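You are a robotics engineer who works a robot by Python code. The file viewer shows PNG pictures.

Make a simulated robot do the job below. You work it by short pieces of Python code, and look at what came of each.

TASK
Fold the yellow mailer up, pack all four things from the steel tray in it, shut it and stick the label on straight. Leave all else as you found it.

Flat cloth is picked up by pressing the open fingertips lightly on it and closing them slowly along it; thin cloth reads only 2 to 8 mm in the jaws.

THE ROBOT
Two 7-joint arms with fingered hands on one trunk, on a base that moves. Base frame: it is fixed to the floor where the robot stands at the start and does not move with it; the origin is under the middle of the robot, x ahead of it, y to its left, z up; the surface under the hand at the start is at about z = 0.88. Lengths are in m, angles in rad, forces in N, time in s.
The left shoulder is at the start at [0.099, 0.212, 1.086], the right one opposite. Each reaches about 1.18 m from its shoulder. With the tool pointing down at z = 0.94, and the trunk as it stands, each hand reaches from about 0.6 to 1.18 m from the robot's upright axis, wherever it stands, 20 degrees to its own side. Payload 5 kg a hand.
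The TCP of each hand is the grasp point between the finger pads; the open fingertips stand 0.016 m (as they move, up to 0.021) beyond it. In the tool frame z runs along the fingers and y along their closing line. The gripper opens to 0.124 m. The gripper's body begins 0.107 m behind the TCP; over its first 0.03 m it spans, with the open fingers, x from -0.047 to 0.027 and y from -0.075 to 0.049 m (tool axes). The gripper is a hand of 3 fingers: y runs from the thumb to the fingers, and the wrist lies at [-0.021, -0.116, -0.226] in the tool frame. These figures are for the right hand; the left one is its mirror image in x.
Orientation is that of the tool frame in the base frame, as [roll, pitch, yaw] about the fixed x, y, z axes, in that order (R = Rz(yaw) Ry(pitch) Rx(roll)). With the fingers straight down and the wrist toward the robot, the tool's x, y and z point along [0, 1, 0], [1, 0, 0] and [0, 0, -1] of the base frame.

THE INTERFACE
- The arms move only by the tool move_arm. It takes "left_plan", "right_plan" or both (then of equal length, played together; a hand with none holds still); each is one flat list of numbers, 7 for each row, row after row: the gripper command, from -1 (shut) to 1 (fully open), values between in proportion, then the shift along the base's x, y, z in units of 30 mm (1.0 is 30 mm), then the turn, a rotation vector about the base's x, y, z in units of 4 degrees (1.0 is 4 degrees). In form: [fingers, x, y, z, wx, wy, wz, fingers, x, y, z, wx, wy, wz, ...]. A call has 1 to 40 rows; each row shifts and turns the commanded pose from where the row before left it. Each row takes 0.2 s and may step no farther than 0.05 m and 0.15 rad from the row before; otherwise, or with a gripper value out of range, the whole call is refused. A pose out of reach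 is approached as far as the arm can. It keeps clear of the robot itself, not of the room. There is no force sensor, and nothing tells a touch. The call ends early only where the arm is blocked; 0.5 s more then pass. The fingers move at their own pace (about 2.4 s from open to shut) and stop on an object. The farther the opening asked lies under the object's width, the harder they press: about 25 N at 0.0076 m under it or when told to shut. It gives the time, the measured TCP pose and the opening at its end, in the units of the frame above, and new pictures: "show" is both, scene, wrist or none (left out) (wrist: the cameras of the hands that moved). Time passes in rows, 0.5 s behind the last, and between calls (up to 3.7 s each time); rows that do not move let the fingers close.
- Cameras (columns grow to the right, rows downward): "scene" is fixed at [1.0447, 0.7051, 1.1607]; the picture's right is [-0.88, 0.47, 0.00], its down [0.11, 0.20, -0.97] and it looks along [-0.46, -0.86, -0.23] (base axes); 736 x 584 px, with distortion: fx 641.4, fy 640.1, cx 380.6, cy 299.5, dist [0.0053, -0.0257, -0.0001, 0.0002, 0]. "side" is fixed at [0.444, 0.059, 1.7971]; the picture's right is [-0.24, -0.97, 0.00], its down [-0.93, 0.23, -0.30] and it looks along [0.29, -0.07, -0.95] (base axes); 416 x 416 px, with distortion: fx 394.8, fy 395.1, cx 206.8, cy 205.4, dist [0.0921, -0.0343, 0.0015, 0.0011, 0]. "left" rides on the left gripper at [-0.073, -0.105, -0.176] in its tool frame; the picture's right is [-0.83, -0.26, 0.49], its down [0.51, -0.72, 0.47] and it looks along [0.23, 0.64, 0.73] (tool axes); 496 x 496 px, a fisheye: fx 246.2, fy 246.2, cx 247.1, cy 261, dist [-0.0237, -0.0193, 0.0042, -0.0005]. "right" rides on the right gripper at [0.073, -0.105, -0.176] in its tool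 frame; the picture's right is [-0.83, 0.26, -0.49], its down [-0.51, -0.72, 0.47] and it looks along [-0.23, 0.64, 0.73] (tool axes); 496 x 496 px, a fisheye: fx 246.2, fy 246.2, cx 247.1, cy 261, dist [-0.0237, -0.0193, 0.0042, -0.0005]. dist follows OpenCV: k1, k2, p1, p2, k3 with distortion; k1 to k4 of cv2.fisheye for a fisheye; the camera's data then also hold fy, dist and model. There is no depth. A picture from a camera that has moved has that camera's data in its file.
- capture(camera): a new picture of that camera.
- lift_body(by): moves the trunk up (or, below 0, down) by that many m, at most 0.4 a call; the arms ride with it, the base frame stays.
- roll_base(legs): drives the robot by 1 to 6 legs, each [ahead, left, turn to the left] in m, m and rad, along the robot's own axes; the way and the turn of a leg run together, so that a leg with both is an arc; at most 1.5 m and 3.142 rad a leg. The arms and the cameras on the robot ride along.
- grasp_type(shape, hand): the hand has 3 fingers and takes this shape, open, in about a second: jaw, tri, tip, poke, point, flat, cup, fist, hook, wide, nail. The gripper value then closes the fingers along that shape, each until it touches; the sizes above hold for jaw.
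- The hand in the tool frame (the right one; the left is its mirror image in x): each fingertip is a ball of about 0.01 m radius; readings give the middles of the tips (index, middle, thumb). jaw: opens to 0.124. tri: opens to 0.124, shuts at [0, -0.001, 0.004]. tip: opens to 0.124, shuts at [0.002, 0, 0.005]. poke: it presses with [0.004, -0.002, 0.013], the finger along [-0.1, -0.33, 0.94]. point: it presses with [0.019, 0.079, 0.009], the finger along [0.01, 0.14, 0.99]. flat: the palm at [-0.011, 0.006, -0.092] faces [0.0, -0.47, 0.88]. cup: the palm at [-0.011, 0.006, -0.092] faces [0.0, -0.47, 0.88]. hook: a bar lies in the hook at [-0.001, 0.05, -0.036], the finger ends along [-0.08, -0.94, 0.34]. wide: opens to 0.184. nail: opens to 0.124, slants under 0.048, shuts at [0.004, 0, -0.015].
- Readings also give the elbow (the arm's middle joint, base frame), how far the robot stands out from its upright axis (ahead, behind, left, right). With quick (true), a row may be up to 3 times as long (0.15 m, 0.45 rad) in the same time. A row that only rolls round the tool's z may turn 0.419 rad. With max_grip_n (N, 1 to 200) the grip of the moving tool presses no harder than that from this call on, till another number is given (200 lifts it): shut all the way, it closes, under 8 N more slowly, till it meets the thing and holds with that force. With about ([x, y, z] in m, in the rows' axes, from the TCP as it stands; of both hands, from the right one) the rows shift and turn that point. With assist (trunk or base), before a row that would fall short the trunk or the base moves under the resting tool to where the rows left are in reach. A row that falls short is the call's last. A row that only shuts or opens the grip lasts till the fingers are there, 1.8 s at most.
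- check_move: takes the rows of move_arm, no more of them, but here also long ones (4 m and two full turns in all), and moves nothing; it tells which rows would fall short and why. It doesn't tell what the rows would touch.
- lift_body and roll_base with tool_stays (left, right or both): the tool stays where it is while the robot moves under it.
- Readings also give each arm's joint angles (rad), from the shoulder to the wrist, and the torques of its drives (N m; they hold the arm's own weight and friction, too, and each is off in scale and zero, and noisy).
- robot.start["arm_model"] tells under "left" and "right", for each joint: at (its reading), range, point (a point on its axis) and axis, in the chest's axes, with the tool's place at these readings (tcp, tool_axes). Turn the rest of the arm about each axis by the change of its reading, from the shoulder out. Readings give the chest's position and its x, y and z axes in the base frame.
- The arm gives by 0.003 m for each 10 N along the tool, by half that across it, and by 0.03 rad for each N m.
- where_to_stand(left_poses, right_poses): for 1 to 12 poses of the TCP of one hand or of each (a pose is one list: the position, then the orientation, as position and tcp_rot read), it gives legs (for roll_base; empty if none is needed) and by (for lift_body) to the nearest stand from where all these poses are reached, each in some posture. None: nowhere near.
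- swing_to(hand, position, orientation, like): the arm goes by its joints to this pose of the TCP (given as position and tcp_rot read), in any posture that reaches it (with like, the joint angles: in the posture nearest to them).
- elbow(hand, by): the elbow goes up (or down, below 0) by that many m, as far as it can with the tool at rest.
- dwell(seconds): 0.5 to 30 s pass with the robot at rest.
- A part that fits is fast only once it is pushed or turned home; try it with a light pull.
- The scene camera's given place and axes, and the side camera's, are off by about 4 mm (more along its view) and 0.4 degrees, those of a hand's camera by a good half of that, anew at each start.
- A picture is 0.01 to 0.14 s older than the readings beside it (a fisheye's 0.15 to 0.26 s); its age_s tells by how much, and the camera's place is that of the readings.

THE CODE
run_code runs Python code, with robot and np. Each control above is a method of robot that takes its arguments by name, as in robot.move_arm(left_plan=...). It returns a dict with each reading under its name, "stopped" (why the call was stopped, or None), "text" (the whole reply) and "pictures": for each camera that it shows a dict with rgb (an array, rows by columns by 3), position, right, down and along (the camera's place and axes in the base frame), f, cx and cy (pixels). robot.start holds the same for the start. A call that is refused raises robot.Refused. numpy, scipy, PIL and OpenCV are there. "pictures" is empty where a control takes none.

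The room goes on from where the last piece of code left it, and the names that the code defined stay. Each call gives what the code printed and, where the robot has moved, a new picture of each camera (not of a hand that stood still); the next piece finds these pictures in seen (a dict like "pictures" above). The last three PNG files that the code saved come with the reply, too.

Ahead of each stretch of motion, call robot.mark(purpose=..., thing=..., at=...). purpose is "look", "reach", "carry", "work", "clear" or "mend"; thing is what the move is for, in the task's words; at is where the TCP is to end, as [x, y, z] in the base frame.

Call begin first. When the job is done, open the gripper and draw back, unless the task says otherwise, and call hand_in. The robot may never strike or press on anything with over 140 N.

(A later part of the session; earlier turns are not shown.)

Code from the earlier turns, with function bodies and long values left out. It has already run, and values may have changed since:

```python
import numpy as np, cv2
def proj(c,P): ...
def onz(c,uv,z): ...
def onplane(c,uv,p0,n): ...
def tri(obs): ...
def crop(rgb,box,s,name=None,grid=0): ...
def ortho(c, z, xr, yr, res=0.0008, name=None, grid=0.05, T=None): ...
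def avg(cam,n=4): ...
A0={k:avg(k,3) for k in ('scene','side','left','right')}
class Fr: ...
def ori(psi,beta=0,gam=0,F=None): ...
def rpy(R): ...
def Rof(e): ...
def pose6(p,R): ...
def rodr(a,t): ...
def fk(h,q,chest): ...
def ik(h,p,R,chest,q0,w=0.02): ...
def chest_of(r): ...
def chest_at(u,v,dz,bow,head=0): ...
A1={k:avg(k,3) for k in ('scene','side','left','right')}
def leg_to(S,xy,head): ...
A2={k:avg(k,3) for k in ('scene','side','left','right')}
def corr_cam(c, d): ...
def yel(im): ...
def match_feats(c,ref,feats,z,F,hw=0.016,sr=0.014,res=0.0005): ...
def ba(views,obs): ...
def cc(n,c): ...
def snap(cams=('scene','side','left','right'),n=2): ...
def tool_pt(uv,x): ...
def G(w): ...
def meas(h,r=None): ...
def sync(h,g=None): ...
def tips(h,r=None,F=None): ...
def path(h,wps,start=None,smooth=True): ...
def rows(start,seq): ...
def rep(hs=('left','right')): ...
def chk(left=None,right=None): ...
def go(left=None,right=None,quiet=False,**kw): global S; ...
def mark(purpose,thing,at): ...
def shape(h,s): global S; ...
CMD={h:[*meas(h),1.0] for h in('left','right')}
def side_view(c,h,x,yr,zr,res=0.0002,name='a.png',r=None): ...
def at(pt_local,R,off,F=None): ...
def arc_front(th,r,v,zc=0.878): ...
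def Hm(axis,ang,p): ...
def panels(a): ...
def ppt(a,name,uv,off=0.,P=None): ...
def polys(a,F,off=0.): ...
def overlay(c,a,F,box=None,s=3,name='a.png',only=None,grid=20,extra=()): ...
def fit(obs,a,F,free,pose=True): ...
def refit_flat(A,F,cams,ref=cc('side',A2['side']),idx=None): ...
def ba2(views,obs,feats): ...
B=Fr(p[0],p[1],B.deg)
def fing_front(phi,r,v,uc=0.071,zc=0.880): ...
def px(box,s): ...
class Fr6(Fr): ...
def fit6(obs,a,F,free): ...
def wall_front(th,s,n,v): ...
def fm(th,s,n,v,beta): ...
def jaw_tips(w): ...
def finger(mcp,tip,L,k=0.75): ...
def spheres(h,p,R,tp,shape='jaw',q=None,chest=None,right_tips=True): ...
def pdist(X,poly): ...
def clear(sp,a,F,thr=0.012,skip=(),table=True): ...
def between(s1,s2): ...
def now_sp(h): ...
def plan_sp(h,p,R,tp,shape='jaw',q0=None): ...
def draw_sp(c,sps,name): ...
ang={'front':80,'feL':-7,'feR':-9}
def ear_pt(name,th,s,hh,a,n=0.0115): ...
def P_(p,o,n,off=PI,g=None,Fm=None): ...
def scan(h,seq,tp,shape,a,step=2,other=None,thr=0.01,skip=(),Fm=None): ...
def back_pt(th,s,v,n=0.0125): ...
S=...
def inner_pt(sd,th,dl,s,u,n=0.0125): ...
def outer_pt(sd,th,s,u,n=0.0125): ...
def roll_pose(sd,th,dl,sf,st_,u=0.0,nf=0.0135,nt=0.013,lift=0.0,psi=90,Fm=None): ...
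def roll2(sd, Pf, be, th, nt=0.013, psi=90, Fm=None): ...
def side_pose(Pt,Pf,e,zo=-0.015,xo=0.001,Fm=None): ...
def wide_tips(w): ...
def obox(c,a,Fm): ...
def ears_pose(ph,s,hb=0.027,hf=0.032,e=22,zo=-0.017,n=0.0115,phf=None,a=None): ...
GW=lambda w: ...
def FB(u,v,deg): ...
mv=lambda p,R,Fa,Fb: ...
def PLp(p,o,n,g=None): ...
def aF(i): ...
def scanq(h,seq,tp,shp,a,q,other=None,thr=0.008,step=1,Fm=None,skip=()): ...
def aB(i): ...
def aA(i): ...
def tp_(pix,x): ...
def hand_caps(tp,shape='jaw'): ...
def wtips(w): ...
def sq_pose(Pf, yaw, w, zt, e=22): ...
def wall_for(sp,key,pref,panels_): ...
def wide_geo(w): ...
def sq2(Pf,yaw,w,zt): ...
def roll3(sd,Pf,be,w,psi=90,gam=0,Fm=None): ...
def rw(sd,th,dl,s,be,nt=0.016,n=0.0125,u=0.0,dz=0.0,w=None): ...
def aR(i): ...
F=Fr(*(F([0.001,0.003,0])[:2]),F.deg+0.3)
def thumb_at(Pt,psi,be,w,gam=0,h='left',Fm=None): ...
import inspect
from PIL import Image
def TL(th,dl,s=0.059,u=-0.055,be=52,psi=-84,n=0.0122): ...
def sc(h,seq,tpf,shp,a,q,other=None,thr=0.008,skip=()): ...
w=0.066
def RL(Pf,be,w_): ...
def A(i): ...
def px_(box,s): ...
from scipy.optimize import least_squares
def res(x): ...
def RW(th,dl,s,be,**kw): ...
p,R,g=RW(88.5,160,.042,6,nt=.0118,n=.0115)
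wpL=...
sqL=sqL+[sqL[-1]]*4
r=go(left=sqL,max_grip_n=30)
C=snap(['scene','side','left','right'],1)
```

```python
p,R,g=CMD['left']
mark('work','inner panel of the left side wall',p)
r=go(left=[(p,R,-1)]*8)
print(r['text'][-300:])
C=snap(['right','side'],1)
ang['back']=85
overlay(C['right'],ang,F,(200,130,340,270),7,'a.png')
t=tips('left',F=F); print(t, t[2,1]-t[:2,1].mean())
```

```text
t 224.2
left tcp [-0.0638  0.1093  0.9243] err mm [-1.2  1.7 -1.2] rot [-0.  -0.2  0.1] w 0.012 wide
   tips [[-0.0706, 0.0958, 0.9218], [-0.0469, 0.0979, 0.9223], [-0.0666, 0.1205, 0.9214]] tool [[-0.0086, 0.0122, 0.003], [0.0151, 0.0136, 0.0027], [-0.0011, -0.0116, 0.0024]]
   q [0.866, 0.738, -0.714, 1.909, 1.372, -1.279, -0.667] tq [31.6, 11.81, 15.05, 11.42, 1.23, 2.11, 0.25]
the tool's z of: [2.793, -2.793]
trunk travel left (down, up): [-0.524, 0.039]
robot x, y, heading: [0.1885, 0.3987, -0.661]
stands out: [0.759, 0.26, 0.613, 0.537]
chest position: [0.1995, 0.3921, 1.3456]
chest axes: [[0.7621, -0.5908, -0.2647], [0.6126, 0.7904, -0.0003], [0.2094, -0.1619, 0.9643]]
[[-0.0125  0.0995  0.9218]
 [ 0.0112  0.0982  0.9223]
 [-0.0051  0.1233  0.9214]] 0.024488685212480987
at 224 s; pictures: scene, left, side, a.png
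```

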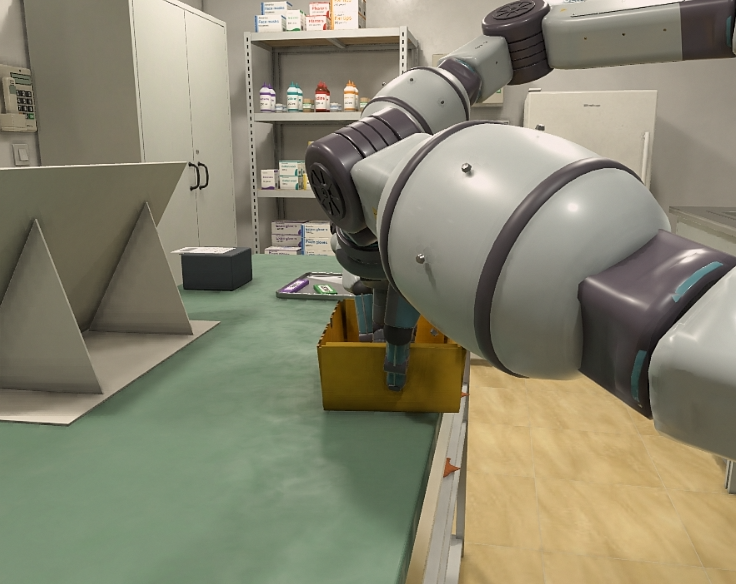

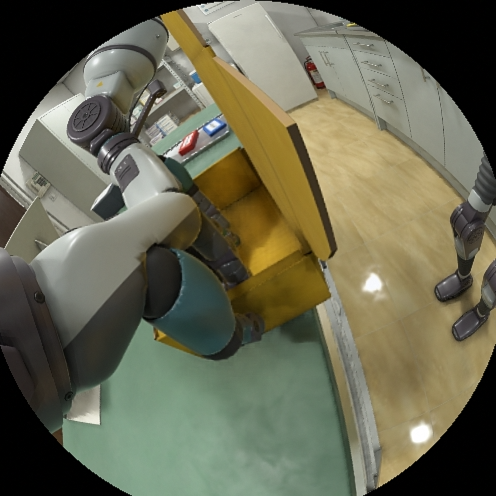

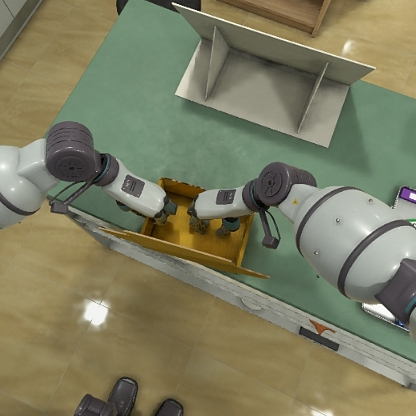

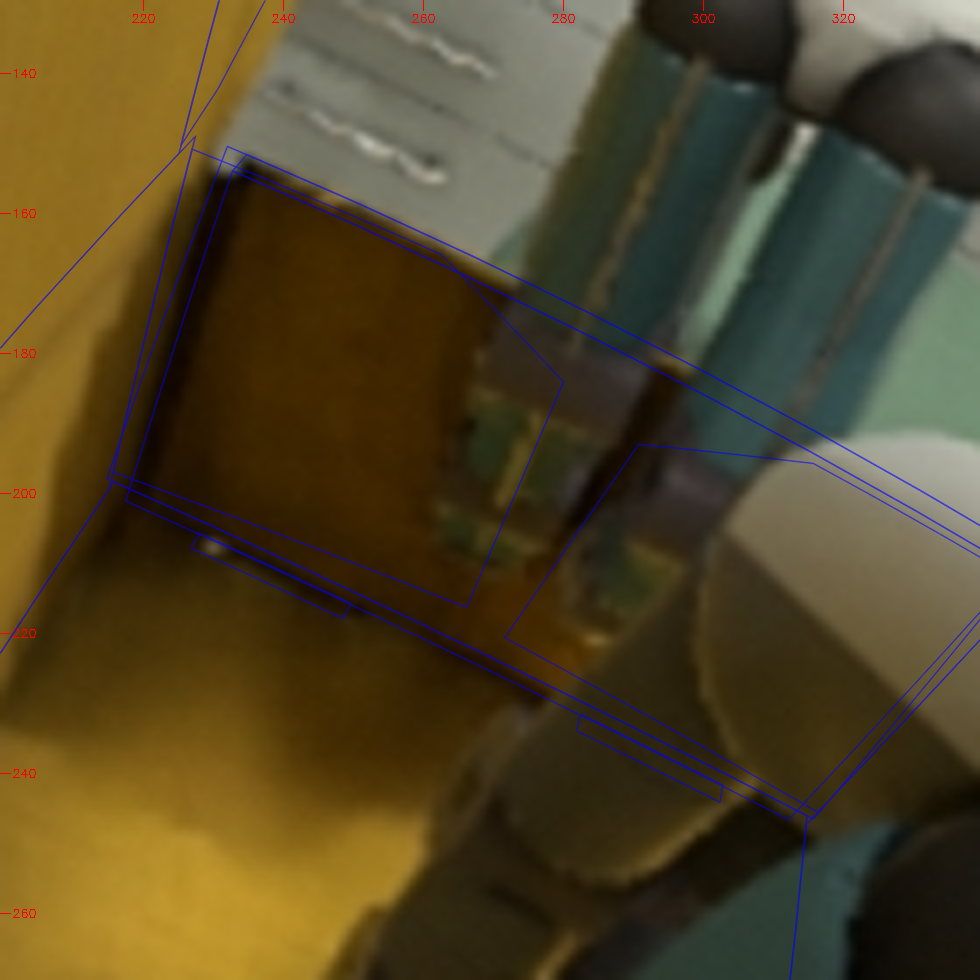

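```python
pL,RLo,_=CMD['left']; pR,RR,gR=CMD['right']
pd=F(np.array([-0.003,0.1105,0.9185])); Rd=ori(-90,-1,0,F=F)
pu=F(np.array([-0.003,0.111,0.9235])); Ru=ori(-90,0,0,F=F)
sqL=path('left',[(pd,Rd,-1,3),(pd,Rd,-1,2),(pu,Ru,-1,2)])
pR2=pR+np.array([0,0,0.003])
sqR=path('right',[(pR,RR,gR,5),(pR2,RR,gR,2)])
def moveF(p,R,F0,F1):
    from scipy.spatial.transform import Rotation as Rot
    d=F1.deg-F0.deg if hasattr(F0,'deg') else None
    return F1(F0.inv(p)), Rot.from_euler('z',d,degrees=True).as_matrix()@R
print([a for a in dir(F) if not a.startswith('_')], B.inv(F(np.array([0,0,0.88]))))
```

```text
['R', 'deg', 'inv', 'o'] [-0.0439 -0.0009  0.88  ]
at 224 s; pictures: none, as the robot has not moved
```

```python
from scipy.spatial.transform import Rotation as Rot
F0=F; b0=B.inv(F(np.array([0,0,0.88]))); d0=F.deg-B.deg; print(b0,d0)
n=9
dL=[];dR=[]
for i in range(1,n+1):
    s=i/n; s=s*s*(3-2*s)*0.6+0.4*s
    Fi=FB(b0[0]+(0.02-b0[0])*s,b0[1]*(1-s),d0*(1-s))
    dL.append((*moveF(pu,Ru,F0,Fi),-1)); dR.append((*moveF(pR2,RR,F0,Fi),gR))
F1=FB(0.02,0,0)
print(chk(left=sqL+dL,right=sqR+dR)['text'][:40])
mark('work','inner panel of the left side wall',pd)
r=go(left=sqL,right=sqR)
t=tips('left',F=F); print(t, t[2,1]-t[:2,1].mean())
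mark('carry','yellow mailer',dL[-1][0])
r=go(left=dL,right=dR)
F=F1
pL,RLo,_=CMD['left']
mark('clear','left side wall of the yellow mailer',pL)
r=go(left=path('left',[(pL+np.array([0,0,0.002]),RLo,GW(0.035),3),(pL+np.array([0,0,0.012]),RLo,GW(0.045),2)]))
C=snap(['scene','side','left','right'],1)
overlay(C['right'],ang,F,(200,110,380,300),5,'a.png')
overlay(C['side'],ang,F,(110,130,280,270),6,'b.png')
overlay(C['left'],ang,F,(170,170,370,390),5,'c.png')
print(tips('left',F=F))
```

```text
[-0.0439 -0.0009  0.88  ] 8.19843487521224
check: every row is in reach
left fingertips at the last pose, as now bent (base frame): [[0.768, 0.071, 0.92], [0.786, 0.055, 0.92], [0.788, 0.086, 0.921]]
right fingertips at the last pose, as now bent (base frame): [[0.708, -0.021, 0.894], [0.725, -0.036, 0.889], [0.688, -0.058, 0.893]]
every row is in reach
left fingertips at
t 225.7
left tcp [-0.0639  0.1094  0.9238] err mm [-1.2  0.8  0.3] rot [ 0.2 -0.1  0.3] w 0.0114 wide
   tips [[-0.0706, 0.096, 0.9207], [-0.047, 0.0981, 0.9211], [-0.0651, 0.1203, 0.9217]] tool [[-0.0086, 0.0122, 0.003], [0.0151, 0.0136, 0.0027], [0.0004, -0.011, 0.0021]]
   q [0.89, 0.731, -0.737, 1.911, 1.339, -1.314, -0.634] tq [30.69, 12.01, 13.18, 9.46, 0.85, 1.57, 0.3]
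right tcp [-0.0313 -0.0312  0.9016] err mm [ 1.5 -1.6  5.1] rot [ 0.5 -0.5 -0. ] w 0.021 jaw
   tips [[-0.0428, -0.0129, 0.8981], [-0.0199, -0.0089, 0.894], [-0.0284, -0.0516, 0.8985]] tool [[0.0079, 0.0197, 0.0055], [-0.0157, 0.0203, 0.0053], [-0.0004, -0.0207, 0.0026]]
   q [1.897, 0.562, -2.149, 1.576, -0.679, 0.766, 1.937] tq [40.9, -1.79, 14.07, 1.39, 0.02, -1.13, -0.06]
[[-0.0126  0.0997  0.9207]
 [ 0.0111  0.0984  0.9211]
 [-0.0037  0.123   0.9217]] 0.023883755064657924
t 227.9
left tcp [0.0158 0.1128 0.9248] err mm [-1.2  1.8  1.3] rot [-0.  -0.1  0.3] w 0.0111 wide
   tips [[0.008, 0.1008, 0.9213], [0.0311, 0.1003, 0.9223], [0.0161, 0.1238, 0.9227]] tool [[-0.0078, 0.012, 0.0035], [0.0153, 0.0126, 0.0025], [0.0004, -0.011, 0.0021]]
   q [1.025, 0.616, -0.763, 1.63, 1.436, -1.407, -0.897] tq [35.99, 9.42, 13.89, 10.31, 0.8, 1.87, 0.29]
right tcp [ 0.027  -0.0308  0.9019] err mm [-0.  -0.8  5.4] rot [ 0.3 -0.3  0.3] w 0.0209 jaw
   tips [[0.0181, -0.011, 0.8984], [0.0413, -0.0102, 0.8942], [0.027, -0.0514, 0.8988]] tool [[0.0079, 0.0197, 0.0055], [-0.0157, 0.0203, 0.0053], [-0.0004, -0.0207, 0.0026]]
   q [1.873, 0.527, -2.126, 1.436, -0.637, 0.77, 1.981] tq [44.23, 1.54, 14.91, -0.13, -0.15, -1.37, -0.3]
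t 230.1
left tcp [0.016  0.1109 0.9353] err mm [-1.  -0.1 -0.2] rot [ 0.  -0.1  0.4] w 0.0444 wide
   tips [[0.0074, 0.0796, 0.9302], [0.0317, 0.0786, 0.9311], [0.0168, 0.1437, 0.932]] tool [[-0.0089, 0.0312, 0.0051], [0.0154, 0.0324, 0.0042], [0.001, -0.0328, 0.0033]]
   q [1.035, 0.618, -0.757, 1.642, 1.44, -1.417, -0.883] tq [37.0, 11.64, 15.69, 9.77, 0.98, 0.98, 0.34]
[[-0.0126  0.0796  0.9302]
 [ 0.0117  0.0786  0.9311]
 [-0.0032  0.1437  0.932 ]]
at 230 s; pictures: scene, right, left, side, a.png, b.png, c.png
```

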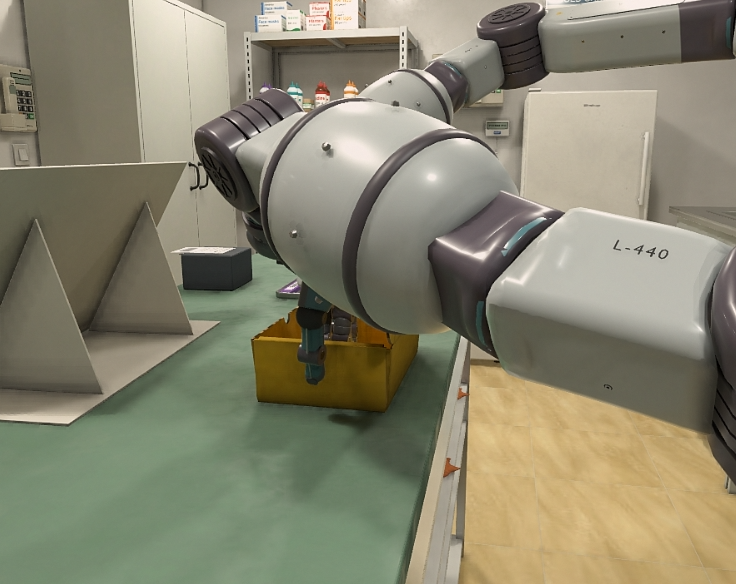

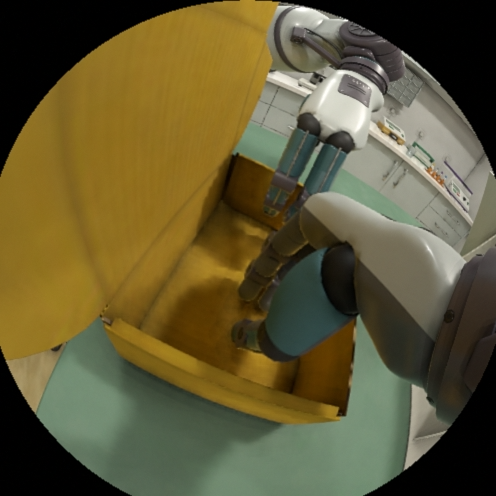

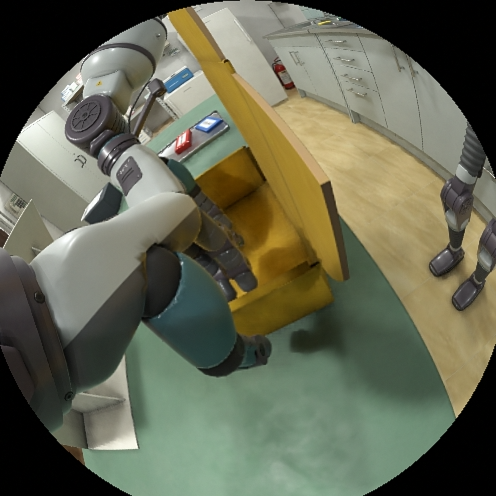

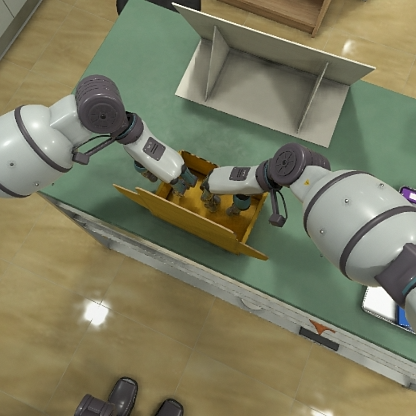

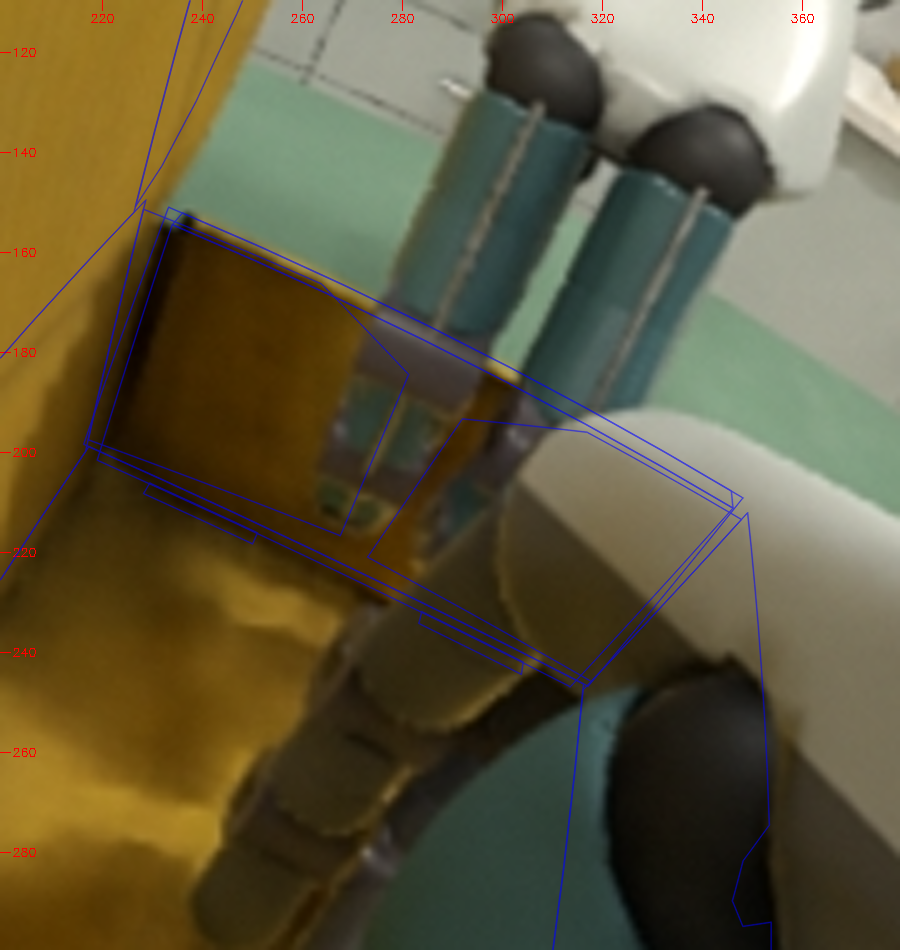

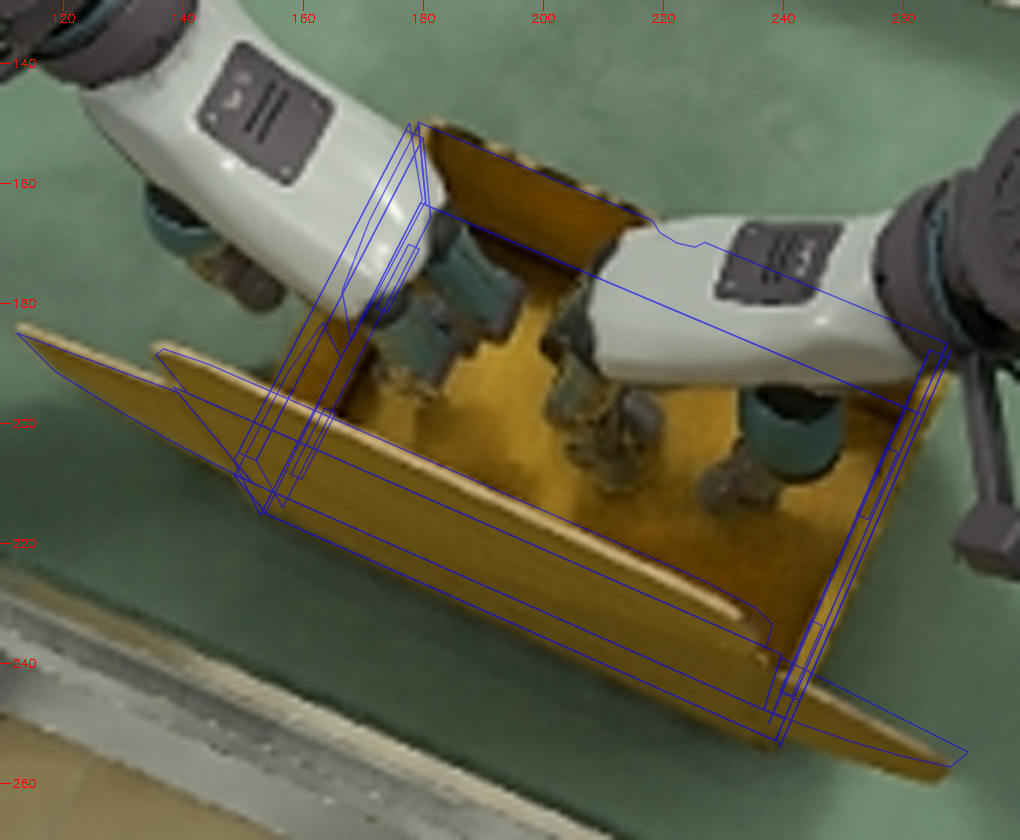

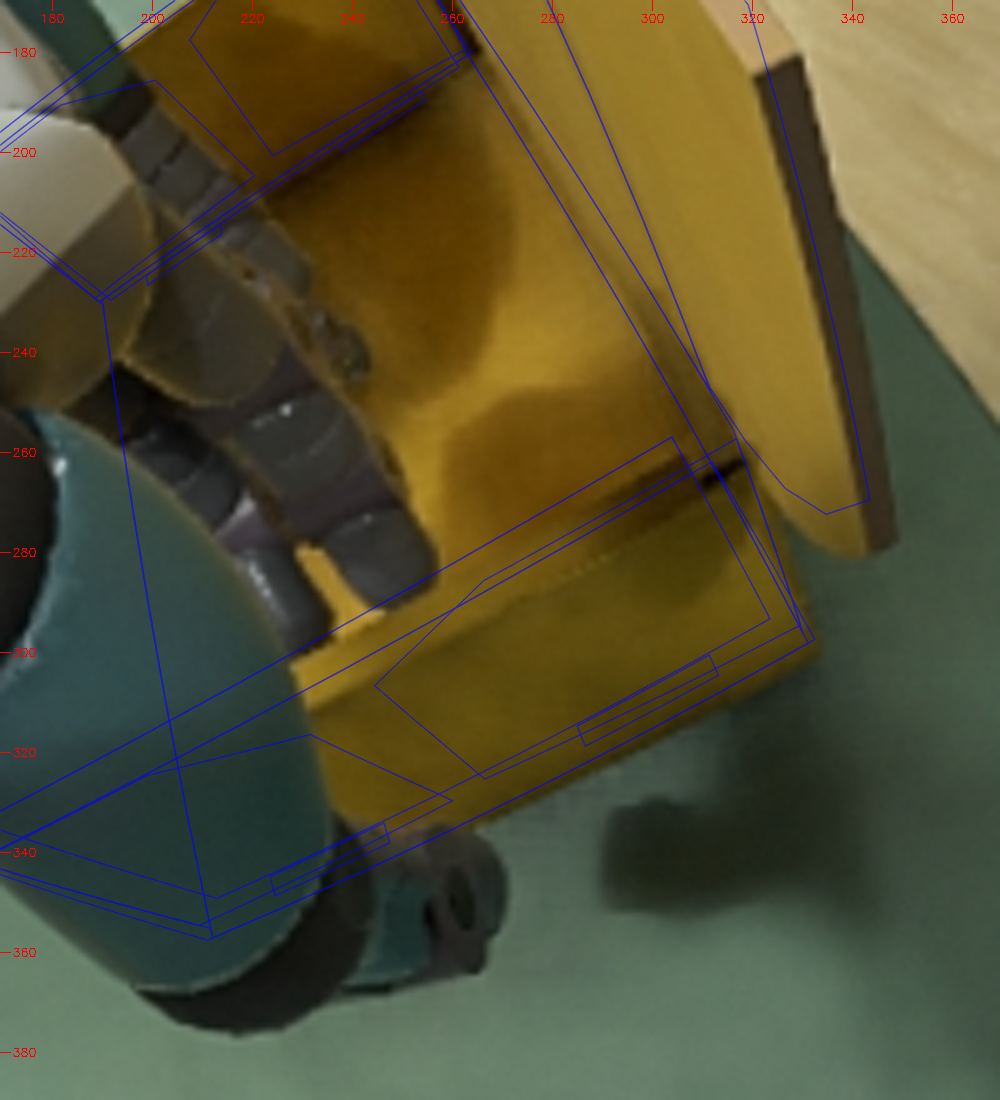

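```python
for nm in ['A0','A1','A2','A3','A4','A5']:
    if nm in globals():
        v=globals()[nm]; print(nm,type(v), list(v.keys()) if isinstance(v,dict) else '')
        for k,c in v.items():
            try: print('   ',k,B.inv(np.array(c['position'])).round(3),[x for x in c.keys()])
            except Exception as e: print(k,e)
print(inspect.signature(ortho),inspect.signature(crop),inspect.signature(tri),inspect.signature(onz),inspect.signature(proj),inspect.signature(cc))
```

```text
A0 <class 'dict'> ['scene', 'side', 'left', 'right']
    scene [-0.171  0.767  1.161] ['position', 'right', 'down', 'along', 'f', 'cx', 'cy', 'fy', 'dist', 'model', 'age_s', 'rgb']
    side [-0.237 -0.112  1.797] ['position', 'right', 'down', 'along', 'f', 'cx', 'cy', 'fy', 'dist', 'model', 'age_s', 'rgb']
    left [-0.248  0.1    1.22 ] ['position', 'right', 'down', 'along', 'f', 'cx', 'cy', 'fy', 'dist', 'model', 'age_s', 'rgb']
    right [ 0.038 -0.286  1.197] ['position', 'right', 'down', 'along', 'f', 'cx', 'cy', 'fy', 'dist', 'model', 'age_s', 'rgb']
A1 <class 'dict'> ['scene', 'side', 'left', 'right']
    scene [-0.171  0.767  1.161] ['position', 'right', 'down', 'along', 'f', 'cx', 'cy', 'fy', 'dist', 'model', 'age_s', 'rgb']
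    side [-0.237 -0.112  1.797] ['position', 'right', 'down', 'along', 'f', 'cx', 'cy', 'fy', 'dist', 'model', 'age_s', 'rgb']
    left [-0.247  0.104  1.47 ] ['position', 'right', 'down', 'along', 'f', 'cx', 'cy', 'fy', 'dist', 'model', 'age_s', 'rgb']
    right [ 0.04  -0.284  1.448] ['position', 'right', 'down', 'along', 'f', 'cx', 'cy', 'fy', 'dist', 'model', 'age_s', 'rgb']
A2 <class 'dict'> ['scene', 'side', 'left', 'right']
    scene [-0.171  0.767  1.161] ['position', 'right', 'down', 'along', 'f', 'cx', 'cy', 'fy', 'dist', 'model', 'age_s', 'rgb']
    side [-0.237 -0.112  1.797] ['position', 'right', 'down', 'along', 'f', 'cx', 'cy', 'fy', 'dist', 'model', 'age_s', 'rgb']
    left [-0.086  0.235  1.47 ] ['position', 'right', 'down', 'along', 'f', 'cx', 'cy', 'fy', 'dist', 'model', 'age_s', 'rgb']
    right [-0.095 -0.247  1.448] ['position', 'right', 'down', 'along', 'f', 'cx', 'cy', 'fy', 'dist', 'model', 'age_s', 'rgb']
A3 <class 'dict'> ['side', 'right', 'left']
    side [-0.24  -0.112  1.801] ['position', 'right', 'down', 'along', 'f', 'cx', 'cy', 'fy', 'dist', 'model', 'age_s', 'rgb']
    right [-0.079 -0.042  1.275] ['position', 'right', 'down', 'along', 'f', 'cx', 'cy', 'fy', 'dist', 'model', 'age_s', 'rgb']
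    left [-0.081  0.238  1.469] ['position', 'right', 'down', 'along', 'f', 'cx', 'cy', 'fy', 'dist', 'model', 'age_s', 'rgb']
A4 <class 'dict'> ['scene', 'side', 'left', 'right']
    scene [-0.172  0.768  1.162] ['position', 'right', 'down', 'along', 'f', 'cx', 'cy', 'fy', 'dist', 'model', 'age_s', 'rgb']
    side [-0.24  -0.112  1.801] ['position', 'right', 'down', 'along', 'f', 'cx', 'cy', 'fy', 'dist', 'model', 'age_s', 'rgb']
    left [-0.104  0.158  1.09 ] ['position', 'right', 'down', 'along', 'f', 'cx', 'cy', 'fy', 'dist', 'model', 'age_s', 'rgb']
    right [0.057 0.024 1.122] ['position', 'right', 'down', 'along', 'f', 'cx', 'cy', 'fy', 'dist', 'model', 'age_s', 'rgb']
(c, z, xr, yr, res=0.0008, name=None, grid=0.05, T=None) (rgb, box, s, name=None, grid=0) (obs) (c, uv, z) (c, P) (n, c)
at 230 s; pictures: none, as the robot has not moved
```

```python
ortho(A0['right'],0.895,(-0.1,0.55),(-0.70,-0.35),0.0006,'a.png',0.05,T=B)
ortho(A1['right'],0.895,(-0.1,0.55),(-0.70,-0.35),0.0006,'b.png',0.05,T=B)
ortho(A0['side'],0.895,(-0.1,0.55),(-0.70,-0.35),0.0006,'c.png',0.05,T=B)
```

```text
at 230 s; pictures: a.png, b.png, c.png
```

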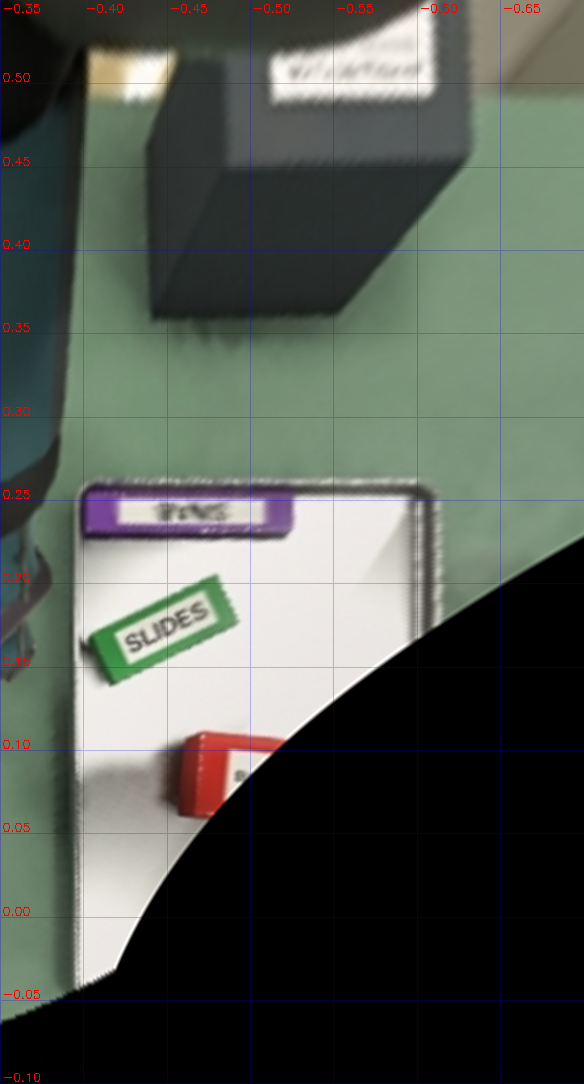

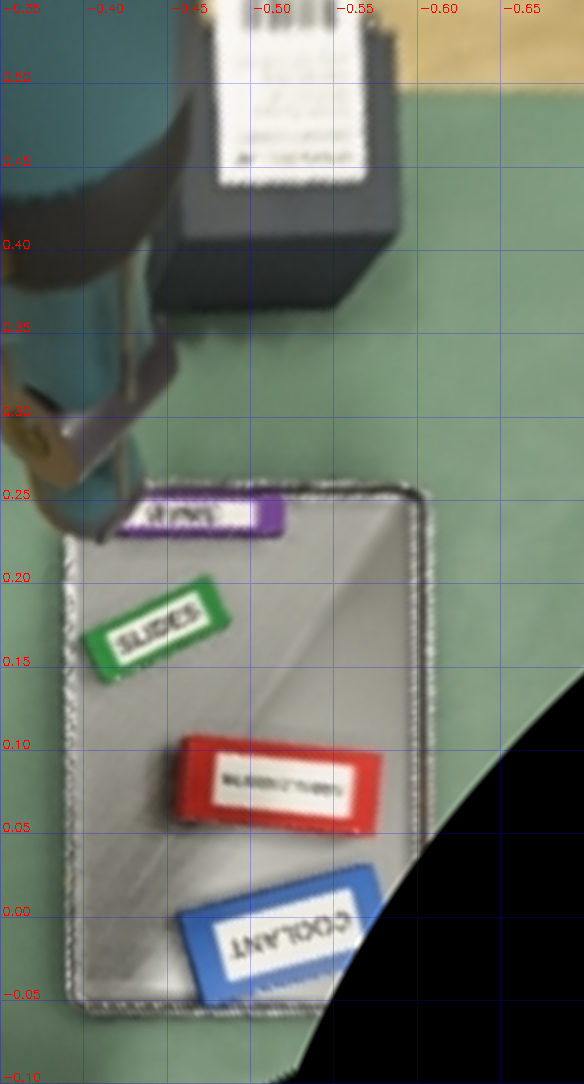

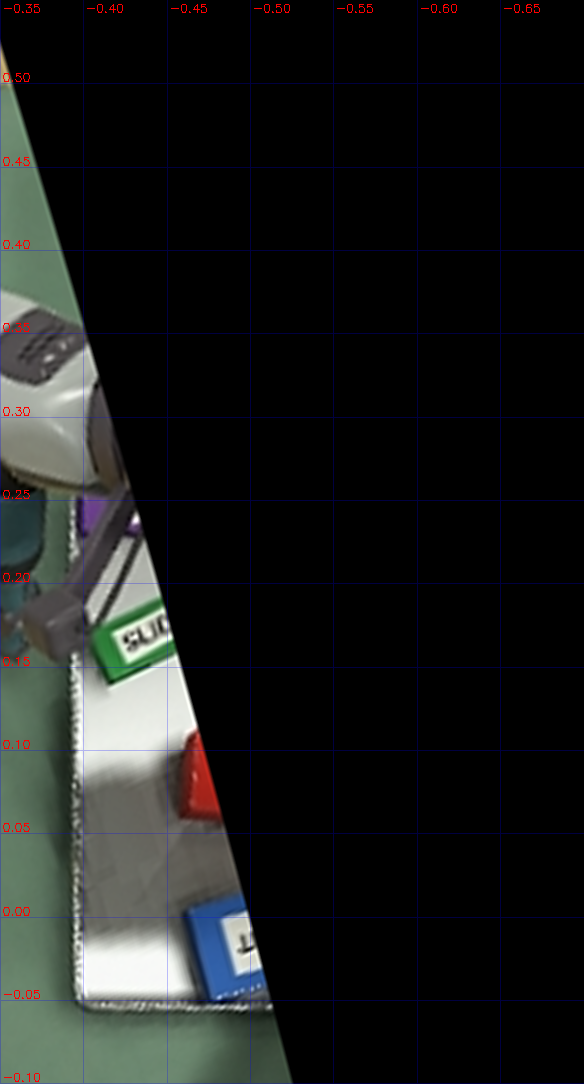

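```python
def bb(c,pts,m=8):
    P=np.array([np.array(proj(c,B(np.array(p,float)))).ravel() for p in pts]); lo=P.min(0)-m; hi=P.max(0)+m
    return tuple(int(x) for x in (max(lo[0],0),max(lo[1],0),min(hi[0],c['rgb'].shape[1]),min(hi[1],c['rgb'].shape[0])))
tr=[(-0.06,-0.39,0.88),(0.27,-0.39,0.88),(0.27,-0.62,0.88),(-0.06,-0.62,0.88)]
b1=bb(A2['right'],tr); b2=bb(A1['scene'],tr,12); b3=bb(A1['right'],tr); print(b1,b2,b3)
crop(A2['right']['rgb'],b1,7,'a.png',10); crop(A1['scene']['rgb'],b2,7,'b.png',10); crop(A1['right']['rgb'],b3,7,'c.png',10)
```

```text
(172, 281, 297, 437) (256, 263, 459, 316) (97, 375, 275, 496)
at 230 s; pictures: a.png, b.png, c.png
```

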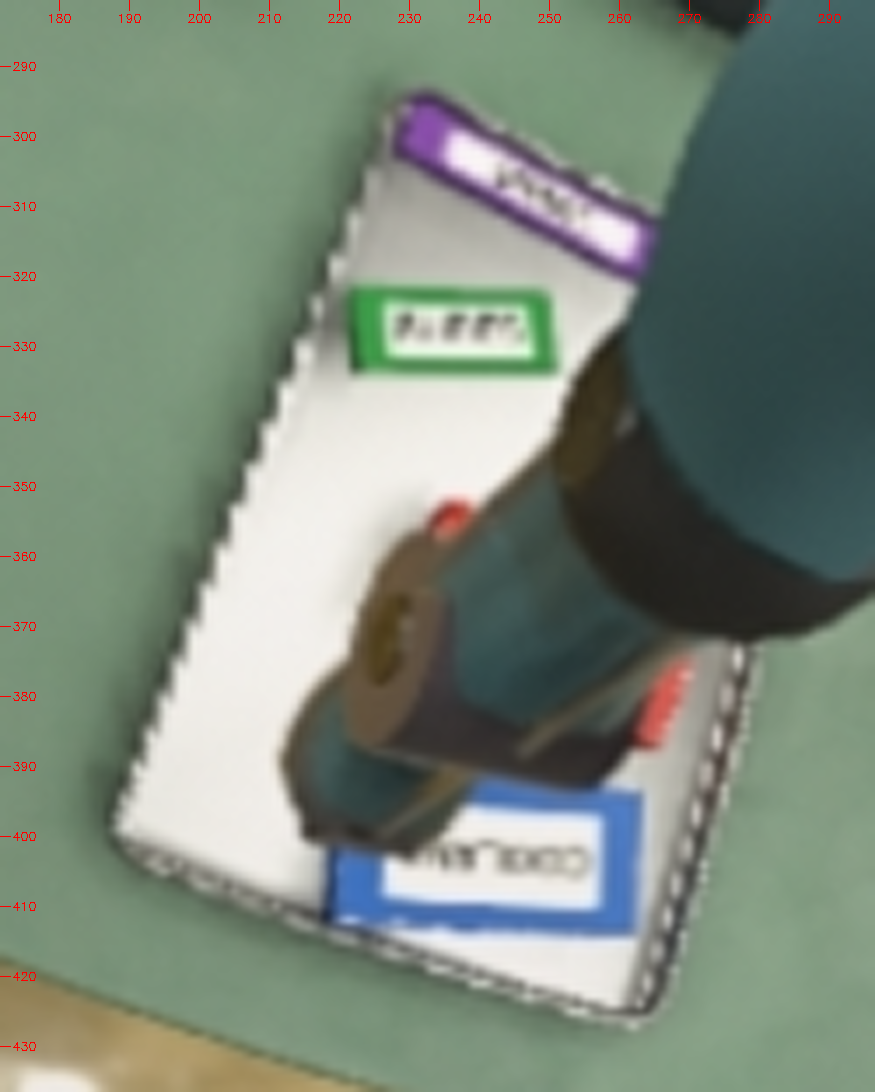

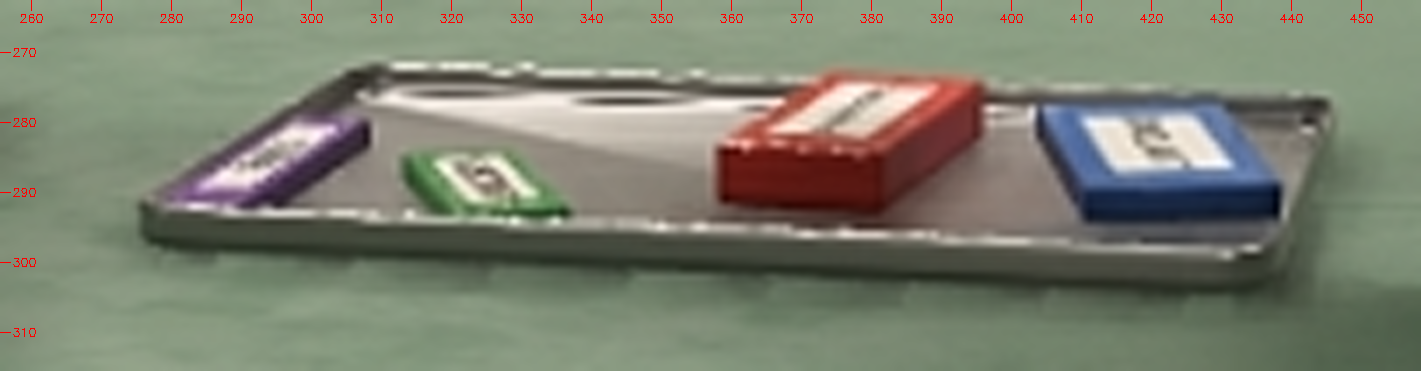

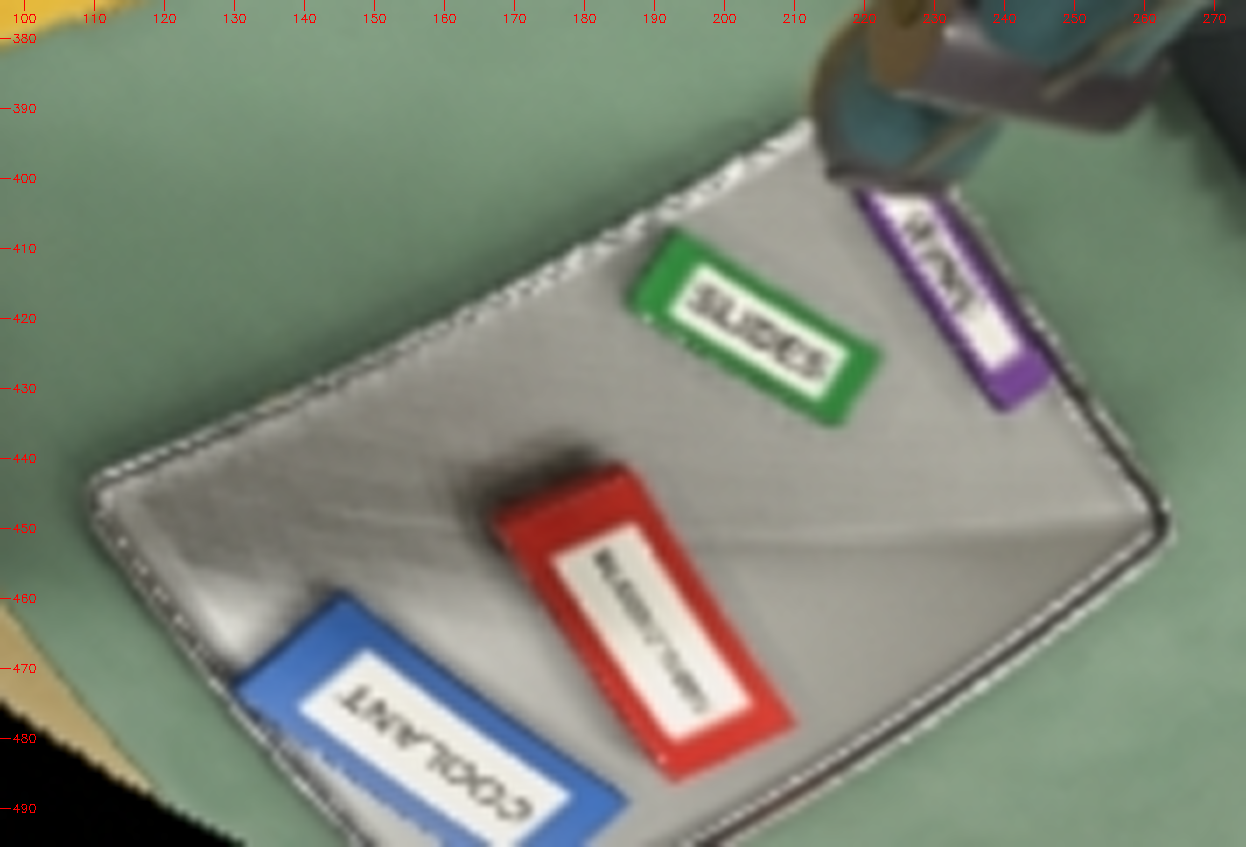

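```python
ZF=0.880  # tray floor
def cub(x):
    u,v,a,L,W,H=x[:6]; a=np.radians(a); e1=np.array([np.cos(a),np.sin(a),0]); e2=np.array([-np.sin(a),np.cos(a),0])  # e1 across, e2 along (toward +v)
    return lambda i,j,k: np.array([u,v,ZF])+i*W/2*e1+j*L/2*e2+np.array([0,0,k*H])
def fitc(x0,obs):
    def res(x):
        f=cub(x); return np.concatenate([np.array(proj(c,B(f(*ijk)))).ravel()-np.array(p) for c,ijk,p in obs])
    o=least_squares(res,x0,x_scale=[.01,.01,5,.01,.01,.01]); print(o.x.round(4),o.fun.round(1)); return o.x
s=px_(b2[:2],7); r1=px_(b3[:2],7); r2=px_(b1[:2],7); Sc=A1['scene']; R1=A1['right']; R2=A2['right']
PK={}
PK['red']=fitc([.078,-.518,-5,.115,.046,.019],[(Sc,(1,1,1),s(717,147)),(Sc,(-1,1,1),s(882,153)),(Sc,(-1,-1,1),s(983,77)),(Sc,(1,-1,1),s(826,71)),(Sc,(1,1,0),s(720,206)),(Sc,(-1,1,0),s(881,213)),
   (R1,(1,-1,1),r1(797,722)),(R1,(-1,-1,1),r1(672,785)),(R1,(1,1,0),r1(626,462)),(R1,(-1,1,0),r1(488,517))])
PK['blue']=fitc([-.016,-.527,15,.115,.058,.012],[(Sc,(1,1,1),s(1084,186)),(Sc,(-1,1,1),s(1281,181)),(Sc,(-1,-1,1),s(1222,102)),(Sc,(1,-1,1),s(1035,104)),(Sc,(1,1,0),s(1083,222)),(Sc,(-1,1,0),s(1280,218)),
   (R1,(1,-1,1),r1(629,802)),(R1,(1,1,0),r1(342,590)),(R2,(1,-1,1),r2(642,793)),(R2,(-1,-1,1),r2(637,935))])
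PK['green']=fitc([.173,-.445,24,.083,.031,.009],[(Sc,(1,-1,1),s(400,154)),(Sc,(-1,-1,1),s(508,150)),(Sc,(-1,1,1),s(571,203)),
   (R1,(1,-1,1),r1(884,354)),(R1,(-1,-1,1),r1(838,430)),(R1,(1,1,0),r1(674,226)),(R1,(-1,1,0),r1(623,298)),(R2,(1,-1,1),r2(550,291)),(R2,(-1,-1,1),r2(559,374))])
PK['purple']=np.array([.243,-.462,0,.12,.022,.010])
def drawc(c,box,s_,name,pk=None,extra=()):
    from PIL import ImageDraw
    im=Image.fromarray(np.asarray(c['rgb']).astype(np.uint8)).crop(box).resize((int((box[2]-box[0])*s_),int((box[3]-box[1])*s_)),Image.BICUBIC); d=ImageDraw.Draw(im)
    T=lambda P:tuple(((np.array(proj(c,P)).ravel()+0.5-np.array(box[:2]))*s_))
    for k,x in (pk or PK).items():
        f=cub(x); cs=[(1,1),(1,-1),(-1,-1),(-1,1)]
        for n in range(4):
            a,b=cs[n],cs[(n+1)%4]
            for kk in (0,1): d.line([T(B(f(*a,kk)*(1-t)+f(*b,kk)*t)) for t in np.linspace(0,1,6)],fill=(255,255,0) if kk else (0,255,255))
            d.line([T(B(f(*a,0))),T(B(f(*a,1)))],fill=(0,255,255))
    for P in extra: x,y=T(P); d.ellipse([x-3,y-3,x+3,y+3],outline=(255,0,255))
    for gx in range(box[0]//10*10+10,box[2],10): d.text(((gx+.5-box[0])*s_,0),str(gx),fill=(255,0,0)) if gx%20==0 else None
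    for gy in range(box[1]//10*10+10,box[3],10): d.text((0,(gy+.5-box[1])*s_),str(gy),fill=(255,0,0)) if gy%20==0 else None
    im.save(name)
drawc(Sc,b2,7,'a.png'); drawc(A0['right'],bb(A0['right'],tr),5,'b.png'); drawc(R1,b3,7,'c.png')
qR=np.array(S['right_joint angles'])
for w_ in (0.07,0.058,0.043,0.034):
    ok=[]
    for v in np.arange(-0.07,0.07,0.004):
        sp,_=plan_sp('right',F(np.array([0.0,v,0.9005])),ori(90,0,0,F=F),jaw_tips(w_),'jaw',qR)
        c=clear(sp,ang,F,thr=0.004,skip=('base',),table=False)
        if not [k for k in c if k[-1] in 'LR' and 'cam' not in k]: ok.append(v)
    print(w_,round(min(ok),3),round(max(ok),3))
print(clear(sp,ang,F,thr=0.03,skip=('base',),table=False))
```

```text
[ 0.0776 -0.5207 -5.3238  0.1128  0.0499  0.0188] [-0.5 -0.6 -0.2 -0.  -0.4  0.5 -0.1  0.2 -0.9  0.1 -0.1  0.6 -0.1  0.6 -0.2  0.  -1.2  0.8 -0.3  0.8]
[-0.0116 -0.5295 15.1774  0.1225  0.057   0.0113] [-0.2 -0.   0.2  0.2 -0.9 -0.4 -0.2 -0.3 -0.1  0.4  0.2  0.5  1.3  1.1 -0.1  0.6 -1.1  0.4 -1.3  0.6]
[ 0.174  -0.4495 24.9019  0.0875  0.0338  0.0095] [-0.9 -0.5 -0.1 -0.7 -1.5  0.6  0.8  1.1  0.4  1.2 -0.5  0.4 -0.8  1.1 -1.6  0.2 -1.6  0.2]
0.07 -0.03 0.022
0.058 -0.034 0.022
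0.043 -0.042 0.03
0.034 -0.046 0.03
{'mid2/feL': -12, 'idx2/beL': -12, 'mid2/sL': -12, 'idx2/sL': -11, 'idx1/sL': -11, 'idx1/tL': -10, 'idx3/iL': -10, 'idx2/iL': -10, 'mid3/iL': -10, 'mid3/feL': -9, 'idx3/beL': -9, 'mid1/sL': -9, 'mid2/iL': -9, 'mid1/tL': -8, 'mid3/sL': -7, 'idx1/beL': -6, 'idx3/sL': -6, 'cam/lid': -4, 'idx1/iL': -4, 'mid1/feL': -3, 'mid1/iL': -1, 'idx2/feL': 3, 'idx2/tL': 3, 'cam/tuck': 4, 'idx3/feL': 4, 'mid2/tL': 4, 'idx1/feL': 5, 'mid2/beL': 10, 'mid3/beL': 11, 'mid1/beL': 14, 'palm/tL': 26, 'palm/iL': 26, 'palm/sL': 27}
at 230 s; pictures: a.png, b.png, c.png
```

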